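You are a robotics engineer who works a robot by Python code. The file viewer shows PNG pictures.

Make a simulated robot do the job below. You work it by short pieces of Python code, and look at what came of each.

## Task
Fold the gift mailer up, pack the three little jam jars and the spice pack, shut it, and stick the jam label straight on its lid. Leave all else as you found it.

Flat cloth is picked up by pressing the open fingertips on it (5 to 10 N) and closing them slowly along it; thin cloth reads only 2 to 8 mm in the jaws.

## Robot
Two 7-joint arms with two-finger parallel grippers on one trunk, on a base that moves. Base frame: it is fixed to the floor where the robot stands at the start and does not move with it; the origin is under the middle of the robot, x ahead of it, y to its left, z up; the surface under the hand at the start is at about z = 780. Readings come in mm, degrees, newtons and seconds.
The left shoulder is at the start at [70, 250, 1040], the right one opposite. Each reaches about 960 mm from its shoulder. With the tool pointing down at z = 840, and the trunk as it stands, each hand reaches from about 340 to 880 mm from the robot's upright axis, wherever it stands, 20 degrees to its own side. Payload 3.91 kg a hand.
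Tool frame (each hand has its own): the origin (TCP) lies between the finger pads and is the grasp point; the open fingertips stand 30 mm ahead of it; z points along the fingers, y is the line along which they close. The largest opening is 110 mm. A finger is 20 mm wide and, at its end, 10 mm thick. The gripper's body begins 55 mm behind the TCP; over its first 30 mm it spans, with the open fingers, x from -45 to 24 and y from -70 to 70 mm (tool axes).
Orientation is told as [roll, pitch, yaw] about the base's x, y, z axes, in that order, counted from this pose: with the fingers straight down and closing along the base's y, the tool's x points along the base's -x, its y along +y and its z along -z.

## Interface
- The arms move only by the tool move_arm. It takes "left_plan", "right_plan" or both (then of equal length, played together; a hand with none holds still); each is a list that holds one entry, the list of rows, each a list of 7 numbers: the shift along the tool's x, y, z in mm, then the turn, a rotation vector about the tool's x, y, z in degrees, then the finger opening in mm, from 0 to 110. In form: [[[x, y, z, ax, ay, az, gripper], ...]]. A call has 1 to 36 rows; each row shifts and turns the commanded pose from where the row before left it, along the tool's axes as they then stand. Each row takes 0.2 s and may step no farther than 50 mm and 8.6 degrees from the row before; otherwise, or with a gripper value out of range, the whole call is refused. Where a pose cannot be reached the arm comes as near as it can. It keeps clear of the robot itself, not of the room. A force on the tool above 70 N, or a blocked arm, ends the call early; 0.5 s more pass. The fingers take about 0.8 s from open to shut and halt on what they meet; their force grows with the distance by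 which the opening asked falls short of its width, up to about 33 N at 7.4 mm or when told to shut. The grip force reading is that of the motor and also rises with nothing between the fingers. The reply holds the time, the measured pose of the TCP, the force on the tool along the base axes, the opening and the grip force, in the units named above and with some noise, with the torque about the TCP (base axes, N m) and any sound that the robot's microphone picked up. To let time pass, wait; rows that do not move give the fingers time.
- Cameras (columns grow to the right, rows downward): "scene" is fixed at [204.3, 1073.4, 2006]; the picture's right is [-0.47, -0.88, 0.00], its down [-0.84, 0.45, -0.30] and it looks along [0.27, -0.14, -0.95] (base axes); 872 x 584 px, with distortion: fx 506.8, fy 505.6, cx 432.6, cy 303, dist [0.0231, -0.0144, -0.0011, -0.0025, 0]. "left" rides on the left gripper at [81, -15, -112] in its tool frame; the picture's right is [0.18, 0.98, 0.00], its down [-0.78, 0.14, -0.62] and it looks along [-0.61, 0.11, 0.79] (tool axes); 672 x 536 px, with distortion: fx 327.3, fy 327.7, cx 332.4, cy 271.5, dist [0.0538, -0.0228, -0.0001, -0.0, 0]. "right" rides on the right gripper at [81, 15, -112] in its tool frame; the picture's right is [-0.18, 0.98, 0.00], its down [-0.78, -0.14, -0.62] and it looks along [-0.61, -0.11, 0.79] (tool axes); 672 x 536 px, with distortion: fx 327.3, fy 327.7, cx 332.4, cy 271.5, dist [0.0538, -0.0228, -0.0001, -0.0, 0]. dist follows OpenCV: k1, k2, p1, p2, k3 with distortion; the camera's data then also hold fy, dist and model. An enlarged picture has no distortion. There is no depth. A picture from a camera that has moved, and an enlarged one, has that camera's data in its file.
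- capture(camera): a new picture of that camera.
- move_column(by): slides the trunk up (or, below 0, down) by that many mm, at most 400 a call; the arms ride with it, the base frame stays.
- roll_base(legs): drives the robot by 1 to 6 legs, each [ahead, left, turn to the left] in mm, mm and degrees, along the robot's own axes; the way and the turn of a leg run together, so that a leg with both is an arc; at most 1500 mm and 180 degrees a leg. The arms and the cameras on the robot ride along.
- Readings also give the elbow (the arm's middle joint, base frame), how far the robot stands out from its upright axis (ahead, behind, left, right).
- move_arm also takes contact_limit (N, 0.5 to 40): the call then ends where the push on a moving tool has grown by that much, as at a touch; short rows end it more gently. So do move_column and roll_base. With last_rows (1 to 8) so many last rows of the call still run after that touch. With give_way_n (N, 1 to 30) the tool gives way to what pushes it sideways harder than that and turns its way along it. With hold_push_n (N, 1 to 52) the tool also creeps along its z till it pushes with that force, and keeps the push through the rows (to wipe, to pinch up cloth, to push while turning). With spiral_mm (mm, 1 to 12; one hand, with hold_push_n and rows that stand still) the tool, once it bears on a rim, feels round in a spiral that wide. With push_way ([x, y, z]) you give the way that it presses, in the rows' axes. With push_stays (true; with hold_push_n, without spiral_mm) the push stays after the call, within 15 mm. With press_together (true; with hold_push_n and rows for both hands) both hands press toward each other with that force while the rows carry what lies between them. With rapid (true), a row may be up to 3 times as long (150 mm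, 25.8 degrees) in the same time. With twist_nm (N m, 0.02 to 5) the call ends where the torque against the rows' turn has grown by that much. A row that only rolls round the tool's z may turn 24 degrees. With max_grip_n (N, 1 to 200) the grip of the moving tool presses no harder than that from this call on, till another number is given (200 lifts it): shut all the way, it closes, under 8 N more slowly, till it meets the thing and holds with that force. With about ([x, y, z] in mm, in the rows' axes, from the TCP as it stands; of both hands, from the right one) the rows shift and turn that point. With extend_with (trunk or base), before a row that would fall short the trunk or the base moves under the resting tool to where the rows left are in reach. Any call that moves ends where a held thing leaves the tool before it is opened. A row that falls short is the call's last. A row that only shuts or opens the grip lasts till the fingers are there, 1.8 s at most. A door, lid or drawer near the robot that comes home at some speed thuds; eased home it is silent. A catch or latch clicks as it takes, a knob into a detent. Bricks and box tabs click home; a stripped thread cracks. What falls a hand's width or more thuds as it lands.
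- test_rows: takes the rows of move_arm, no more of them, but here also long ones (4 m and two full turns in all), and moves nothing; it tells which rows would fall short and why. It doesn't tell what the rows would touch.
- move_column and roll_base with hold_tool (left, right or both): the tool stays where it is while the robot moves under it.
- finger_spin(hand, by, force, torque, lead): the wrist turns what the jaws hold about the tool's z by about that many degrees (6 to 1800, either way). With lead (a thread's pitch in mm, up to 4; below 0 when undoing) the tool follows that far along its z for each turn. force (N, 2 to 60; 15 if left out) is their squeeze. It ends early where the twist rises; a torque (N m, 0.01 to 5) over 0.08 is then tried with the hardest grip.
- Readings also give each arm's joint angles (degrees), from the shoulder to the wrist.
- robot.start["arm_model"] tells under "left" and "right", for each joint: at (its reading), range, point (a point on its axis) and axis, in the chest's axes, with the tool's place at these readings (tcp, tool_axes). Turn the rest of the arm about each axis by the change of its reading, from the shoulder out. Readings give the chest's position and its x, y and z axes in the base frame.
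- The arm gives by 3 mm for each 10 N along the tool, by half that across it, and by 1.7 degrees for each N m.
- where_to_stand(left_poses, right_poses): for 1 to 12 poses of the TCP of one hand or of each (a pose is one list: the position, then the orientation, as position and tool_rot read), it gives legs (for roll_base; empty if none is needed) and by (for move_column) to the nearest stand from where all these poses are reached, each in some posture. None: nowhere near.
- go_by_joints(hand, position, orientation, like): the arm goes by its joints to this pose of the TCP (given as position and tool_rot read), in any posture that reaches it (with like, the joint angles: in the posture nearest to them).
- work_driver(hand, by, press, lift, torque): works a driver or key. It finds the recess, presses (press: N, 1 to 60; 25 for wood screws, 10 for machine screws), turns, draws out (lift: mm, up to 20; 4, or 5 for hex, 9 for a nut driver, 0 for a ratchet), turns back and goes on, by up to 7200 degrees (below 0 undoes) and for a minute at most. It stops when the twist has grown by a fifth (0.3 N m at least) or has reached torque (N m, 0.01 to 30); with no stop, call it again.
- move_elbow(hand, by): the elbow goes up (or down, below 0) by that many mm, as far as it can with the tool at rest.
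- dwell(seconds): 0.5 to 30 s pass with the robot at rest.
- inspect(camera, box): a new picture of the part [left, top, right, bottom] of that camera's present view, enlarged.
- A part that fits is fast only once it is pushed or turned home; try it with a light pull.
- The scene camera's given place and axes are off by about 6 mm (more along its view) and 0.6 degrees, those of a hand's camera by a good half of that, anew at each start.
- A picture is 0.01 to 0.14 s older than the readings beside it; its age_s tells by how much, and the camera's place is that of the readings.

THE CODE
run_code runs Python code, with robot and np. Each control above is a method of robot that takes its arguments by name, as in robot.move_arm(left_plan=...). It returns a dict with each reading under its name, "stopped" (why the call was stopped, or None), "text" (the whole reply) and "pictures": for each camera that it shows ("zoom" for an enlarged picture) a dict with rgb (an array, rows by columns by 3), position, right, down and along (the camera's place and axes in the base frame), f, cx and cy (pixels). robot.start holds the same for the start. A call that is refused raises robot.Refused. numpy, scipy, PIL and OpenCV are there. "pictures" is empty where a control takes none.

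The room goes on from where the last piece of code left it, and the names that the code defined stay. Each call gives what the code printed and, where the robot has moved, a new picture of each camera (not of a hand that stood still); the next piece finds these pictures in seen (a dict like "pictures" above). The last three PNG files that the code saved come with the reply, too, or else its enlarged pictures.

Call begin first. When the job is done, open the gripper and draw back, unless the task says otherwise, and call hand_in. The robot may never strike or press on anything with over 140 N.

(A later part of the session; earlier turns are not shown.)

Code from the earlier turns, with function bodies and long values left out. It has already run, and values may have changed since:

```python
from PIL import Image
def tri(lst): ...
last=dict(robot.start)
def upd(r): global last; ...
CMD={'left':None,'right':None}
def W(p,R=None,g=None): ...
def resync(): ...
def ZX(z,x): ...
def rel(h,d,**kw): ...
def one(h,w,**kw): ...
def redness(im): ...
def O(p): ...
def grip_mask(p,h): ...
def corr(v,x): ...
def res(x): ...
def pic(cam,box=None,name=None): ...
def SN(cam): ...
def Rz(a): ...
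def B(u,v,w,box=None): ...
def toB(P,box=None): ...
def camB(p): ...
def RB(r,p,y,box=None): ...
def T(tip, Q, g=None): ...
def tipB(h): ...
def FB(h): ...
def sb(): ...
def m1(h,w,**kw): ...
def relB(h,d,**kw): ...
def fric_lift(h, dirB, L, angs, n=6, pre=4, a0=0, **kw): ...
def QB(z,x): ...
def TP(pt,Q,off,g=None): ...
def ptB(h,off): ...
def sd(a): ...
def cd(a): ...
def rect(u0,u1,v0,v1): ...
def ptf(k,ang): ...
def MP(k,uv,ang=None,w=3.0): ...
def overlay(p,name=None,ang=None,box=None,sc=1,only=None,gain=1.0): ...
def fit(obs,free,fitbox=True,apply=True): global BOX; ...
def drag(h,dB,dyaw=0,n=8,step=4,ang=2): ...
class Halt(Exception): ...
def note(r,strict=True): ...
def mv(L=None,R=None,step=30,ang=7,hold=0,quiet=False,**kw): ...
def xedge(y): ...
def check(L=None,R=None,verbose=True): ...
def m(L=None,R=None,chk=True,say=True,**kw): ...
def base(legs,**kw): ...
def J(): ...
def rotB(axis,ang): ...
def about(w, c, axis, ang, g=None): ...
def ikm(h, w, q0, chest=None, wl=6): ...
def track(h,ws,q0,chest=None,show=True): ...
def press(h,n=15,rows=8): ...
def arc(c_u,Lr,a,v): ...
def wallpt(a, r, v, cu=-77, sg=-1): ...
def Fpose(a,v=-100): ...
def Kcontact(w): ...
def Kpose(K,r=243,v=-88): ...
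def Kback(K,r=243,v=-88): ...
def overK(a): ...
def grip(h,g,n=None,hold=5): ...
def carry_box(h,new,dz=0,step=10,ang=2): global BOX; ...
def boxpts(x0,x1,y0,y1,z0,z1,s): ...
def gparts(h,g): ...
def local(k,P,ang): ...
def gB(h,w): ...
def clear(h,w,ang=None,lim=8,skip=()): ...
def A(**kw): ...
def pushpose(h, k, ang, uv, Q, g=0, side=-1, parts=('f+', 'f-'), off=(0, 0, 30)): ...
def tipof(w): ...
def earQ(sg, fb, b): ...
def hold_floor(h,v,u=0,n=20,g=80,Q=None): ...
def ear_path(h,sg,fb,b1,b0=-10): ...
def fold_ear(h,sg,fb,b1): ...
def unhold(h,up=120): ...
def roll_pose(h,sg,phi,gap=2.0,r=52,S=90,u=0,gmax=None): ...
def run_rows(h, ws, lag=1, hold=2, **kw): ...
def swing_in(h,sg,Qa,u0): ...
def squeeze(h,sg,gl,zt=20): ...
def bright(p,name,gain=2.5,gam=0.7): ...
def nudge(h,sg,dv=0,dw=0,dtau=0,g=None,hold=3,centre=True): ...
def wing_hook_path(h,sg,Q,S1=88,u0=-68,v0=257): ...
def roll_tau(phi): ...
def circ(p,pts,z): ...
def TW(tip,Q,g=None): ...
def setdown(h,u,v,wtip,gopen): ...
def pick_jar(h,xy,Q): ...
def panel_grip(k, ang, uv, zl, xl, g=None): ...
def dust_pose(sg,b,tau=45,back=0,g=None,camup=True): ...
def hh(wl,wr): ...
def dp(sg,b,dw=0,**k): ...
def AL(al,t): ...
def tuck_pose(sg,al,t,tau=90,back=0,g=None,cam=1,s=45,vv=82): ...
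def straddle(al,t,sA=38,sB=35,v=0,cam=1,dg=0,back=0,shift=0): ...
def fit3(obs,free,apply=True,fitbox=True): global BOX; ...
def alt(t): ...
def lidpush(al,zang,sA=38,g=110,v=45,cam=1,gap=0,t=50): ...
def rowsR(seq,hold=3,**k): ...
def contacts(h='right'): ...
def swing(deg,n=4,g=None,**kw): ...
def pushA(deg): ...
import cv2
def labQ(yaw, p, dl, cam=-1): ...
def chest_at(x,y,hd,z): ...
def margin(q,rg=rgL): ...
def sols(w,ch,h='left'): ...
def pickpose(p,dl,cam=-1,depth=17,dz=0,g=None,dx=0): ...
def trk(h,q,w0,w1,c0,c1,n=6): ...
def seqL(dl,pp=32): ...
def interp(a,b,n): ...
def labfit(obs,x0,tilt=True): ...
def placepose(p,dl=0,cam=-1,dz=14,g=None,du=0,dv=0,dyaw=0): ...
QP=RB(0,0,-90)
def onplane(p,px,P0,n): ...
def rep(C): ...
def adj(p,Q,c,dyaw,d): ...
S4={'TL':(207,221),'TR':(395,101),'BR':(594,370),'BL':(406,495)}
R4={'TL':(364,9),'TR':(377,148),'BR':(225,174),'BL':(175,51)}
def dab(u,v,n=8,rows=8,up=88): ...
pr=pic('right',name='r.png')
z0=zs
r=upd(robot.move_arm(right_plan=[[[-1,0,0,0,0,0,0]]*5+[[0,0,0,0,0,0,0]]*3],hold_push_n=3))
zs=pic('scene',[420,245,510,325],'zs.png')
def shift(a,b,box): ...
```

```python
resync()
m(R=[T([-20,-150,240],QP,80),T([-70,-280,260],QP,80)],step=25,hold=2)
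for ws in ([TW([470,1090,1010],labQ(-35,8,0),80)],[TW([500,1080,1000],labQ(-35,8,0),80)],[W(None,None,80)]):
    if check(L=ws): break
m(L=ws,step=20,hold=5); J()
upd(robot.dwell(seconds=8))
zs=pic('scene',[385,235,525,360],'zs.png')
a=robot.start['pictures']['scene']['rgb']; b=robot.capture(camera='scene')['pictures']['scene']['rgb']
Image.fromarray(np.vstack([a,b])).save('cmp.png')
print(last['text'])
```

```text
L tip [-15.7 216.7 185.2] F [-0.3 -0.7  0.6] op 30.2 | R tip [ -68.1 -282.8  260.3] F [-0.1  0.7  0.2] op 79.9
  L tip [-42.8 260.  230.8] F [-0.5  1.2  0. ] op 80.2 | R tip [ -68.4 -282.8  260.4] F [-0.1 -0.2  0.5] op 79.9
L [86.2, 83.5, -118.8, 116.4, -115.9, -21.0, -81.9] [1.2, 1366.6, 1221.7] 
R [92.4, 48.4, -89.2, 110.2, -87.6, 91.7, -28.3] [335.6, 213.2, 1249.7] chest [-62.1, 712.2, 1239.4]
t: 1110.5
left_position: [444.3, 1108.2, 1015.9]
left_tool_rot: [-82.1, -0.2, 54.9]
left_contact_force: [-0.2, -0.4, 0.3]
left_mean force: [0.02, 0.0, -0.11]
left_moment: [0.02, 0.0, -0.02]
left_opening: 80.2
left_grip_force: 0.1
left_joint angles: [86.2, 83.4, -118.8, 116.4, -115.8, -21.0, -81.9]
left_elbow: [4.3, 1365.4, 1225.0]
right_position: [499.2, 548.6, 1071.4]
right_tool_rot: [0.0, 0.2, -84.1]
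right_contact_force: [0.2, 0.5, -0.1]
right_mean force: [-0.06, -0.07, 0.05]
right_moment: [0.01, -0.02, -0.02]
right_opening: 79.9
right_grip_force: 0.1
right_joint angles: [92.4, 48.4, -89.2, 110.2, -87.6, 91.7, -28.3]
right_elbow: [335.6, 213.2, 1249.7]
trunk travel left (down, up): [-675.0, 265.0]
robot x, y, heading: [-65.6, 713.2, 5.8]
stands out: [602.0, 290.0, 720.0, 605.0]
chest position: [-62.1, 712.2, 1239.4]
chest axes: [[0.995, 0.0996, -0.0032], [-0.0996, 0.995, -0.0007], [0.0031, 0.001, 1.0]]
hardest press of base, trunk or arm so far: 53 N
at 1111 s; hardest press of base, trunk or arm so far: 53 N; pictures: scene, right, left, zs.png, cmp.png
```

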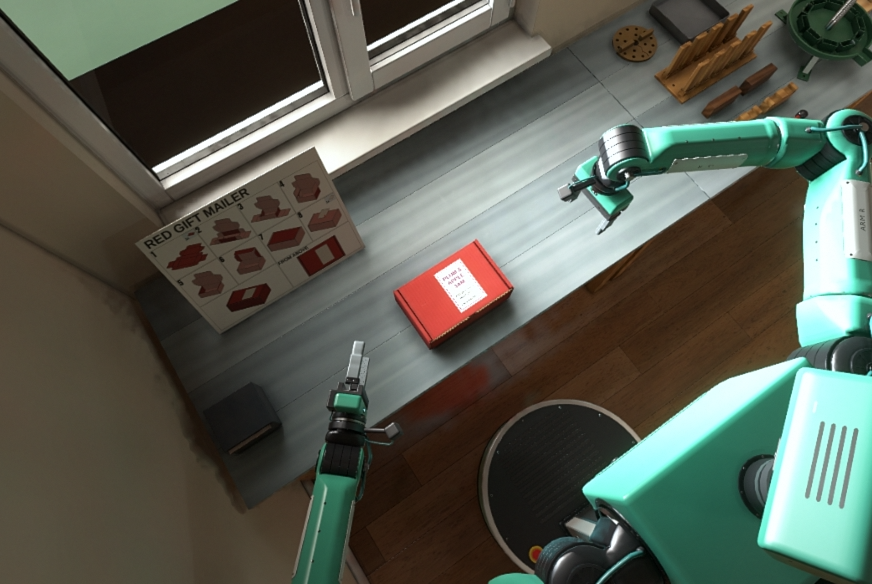

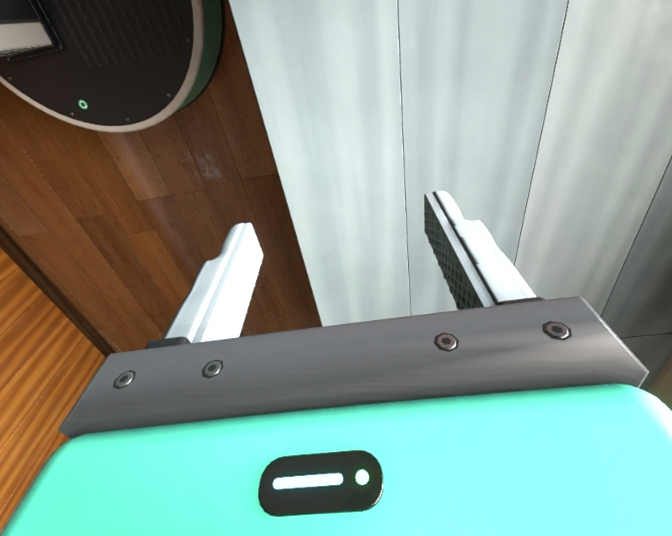

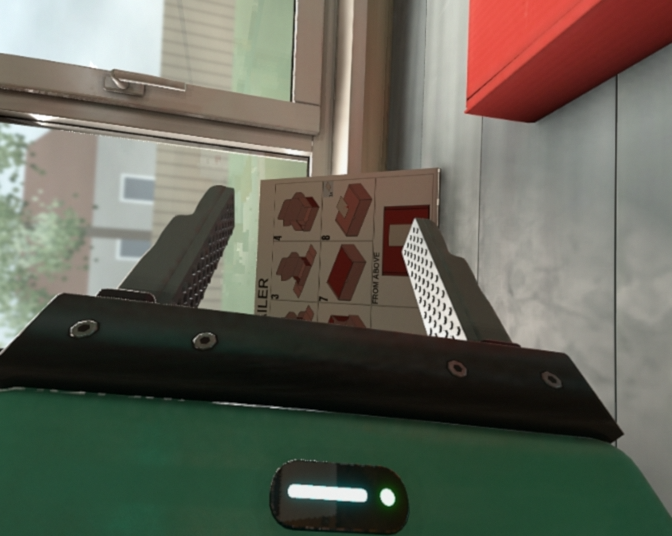

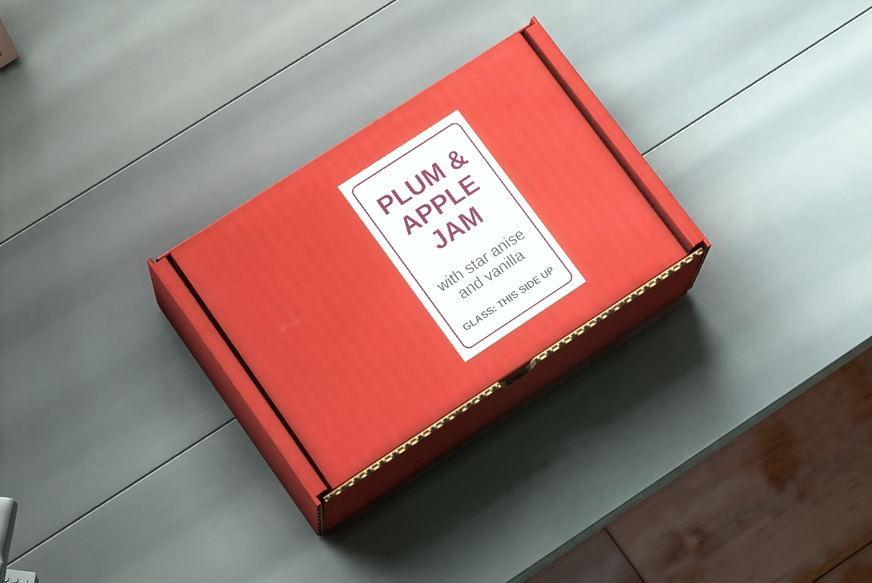

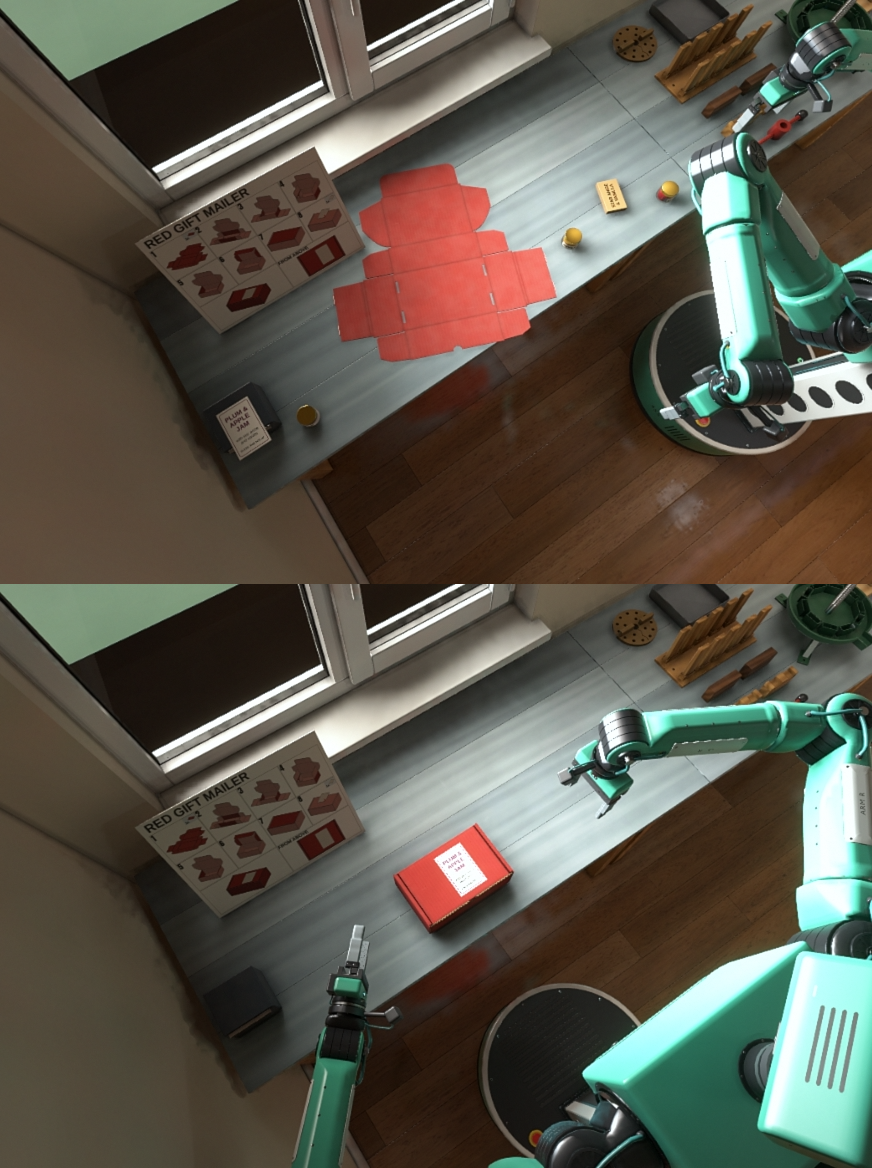

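Request:
hand_in()

```text
Handed in.
```

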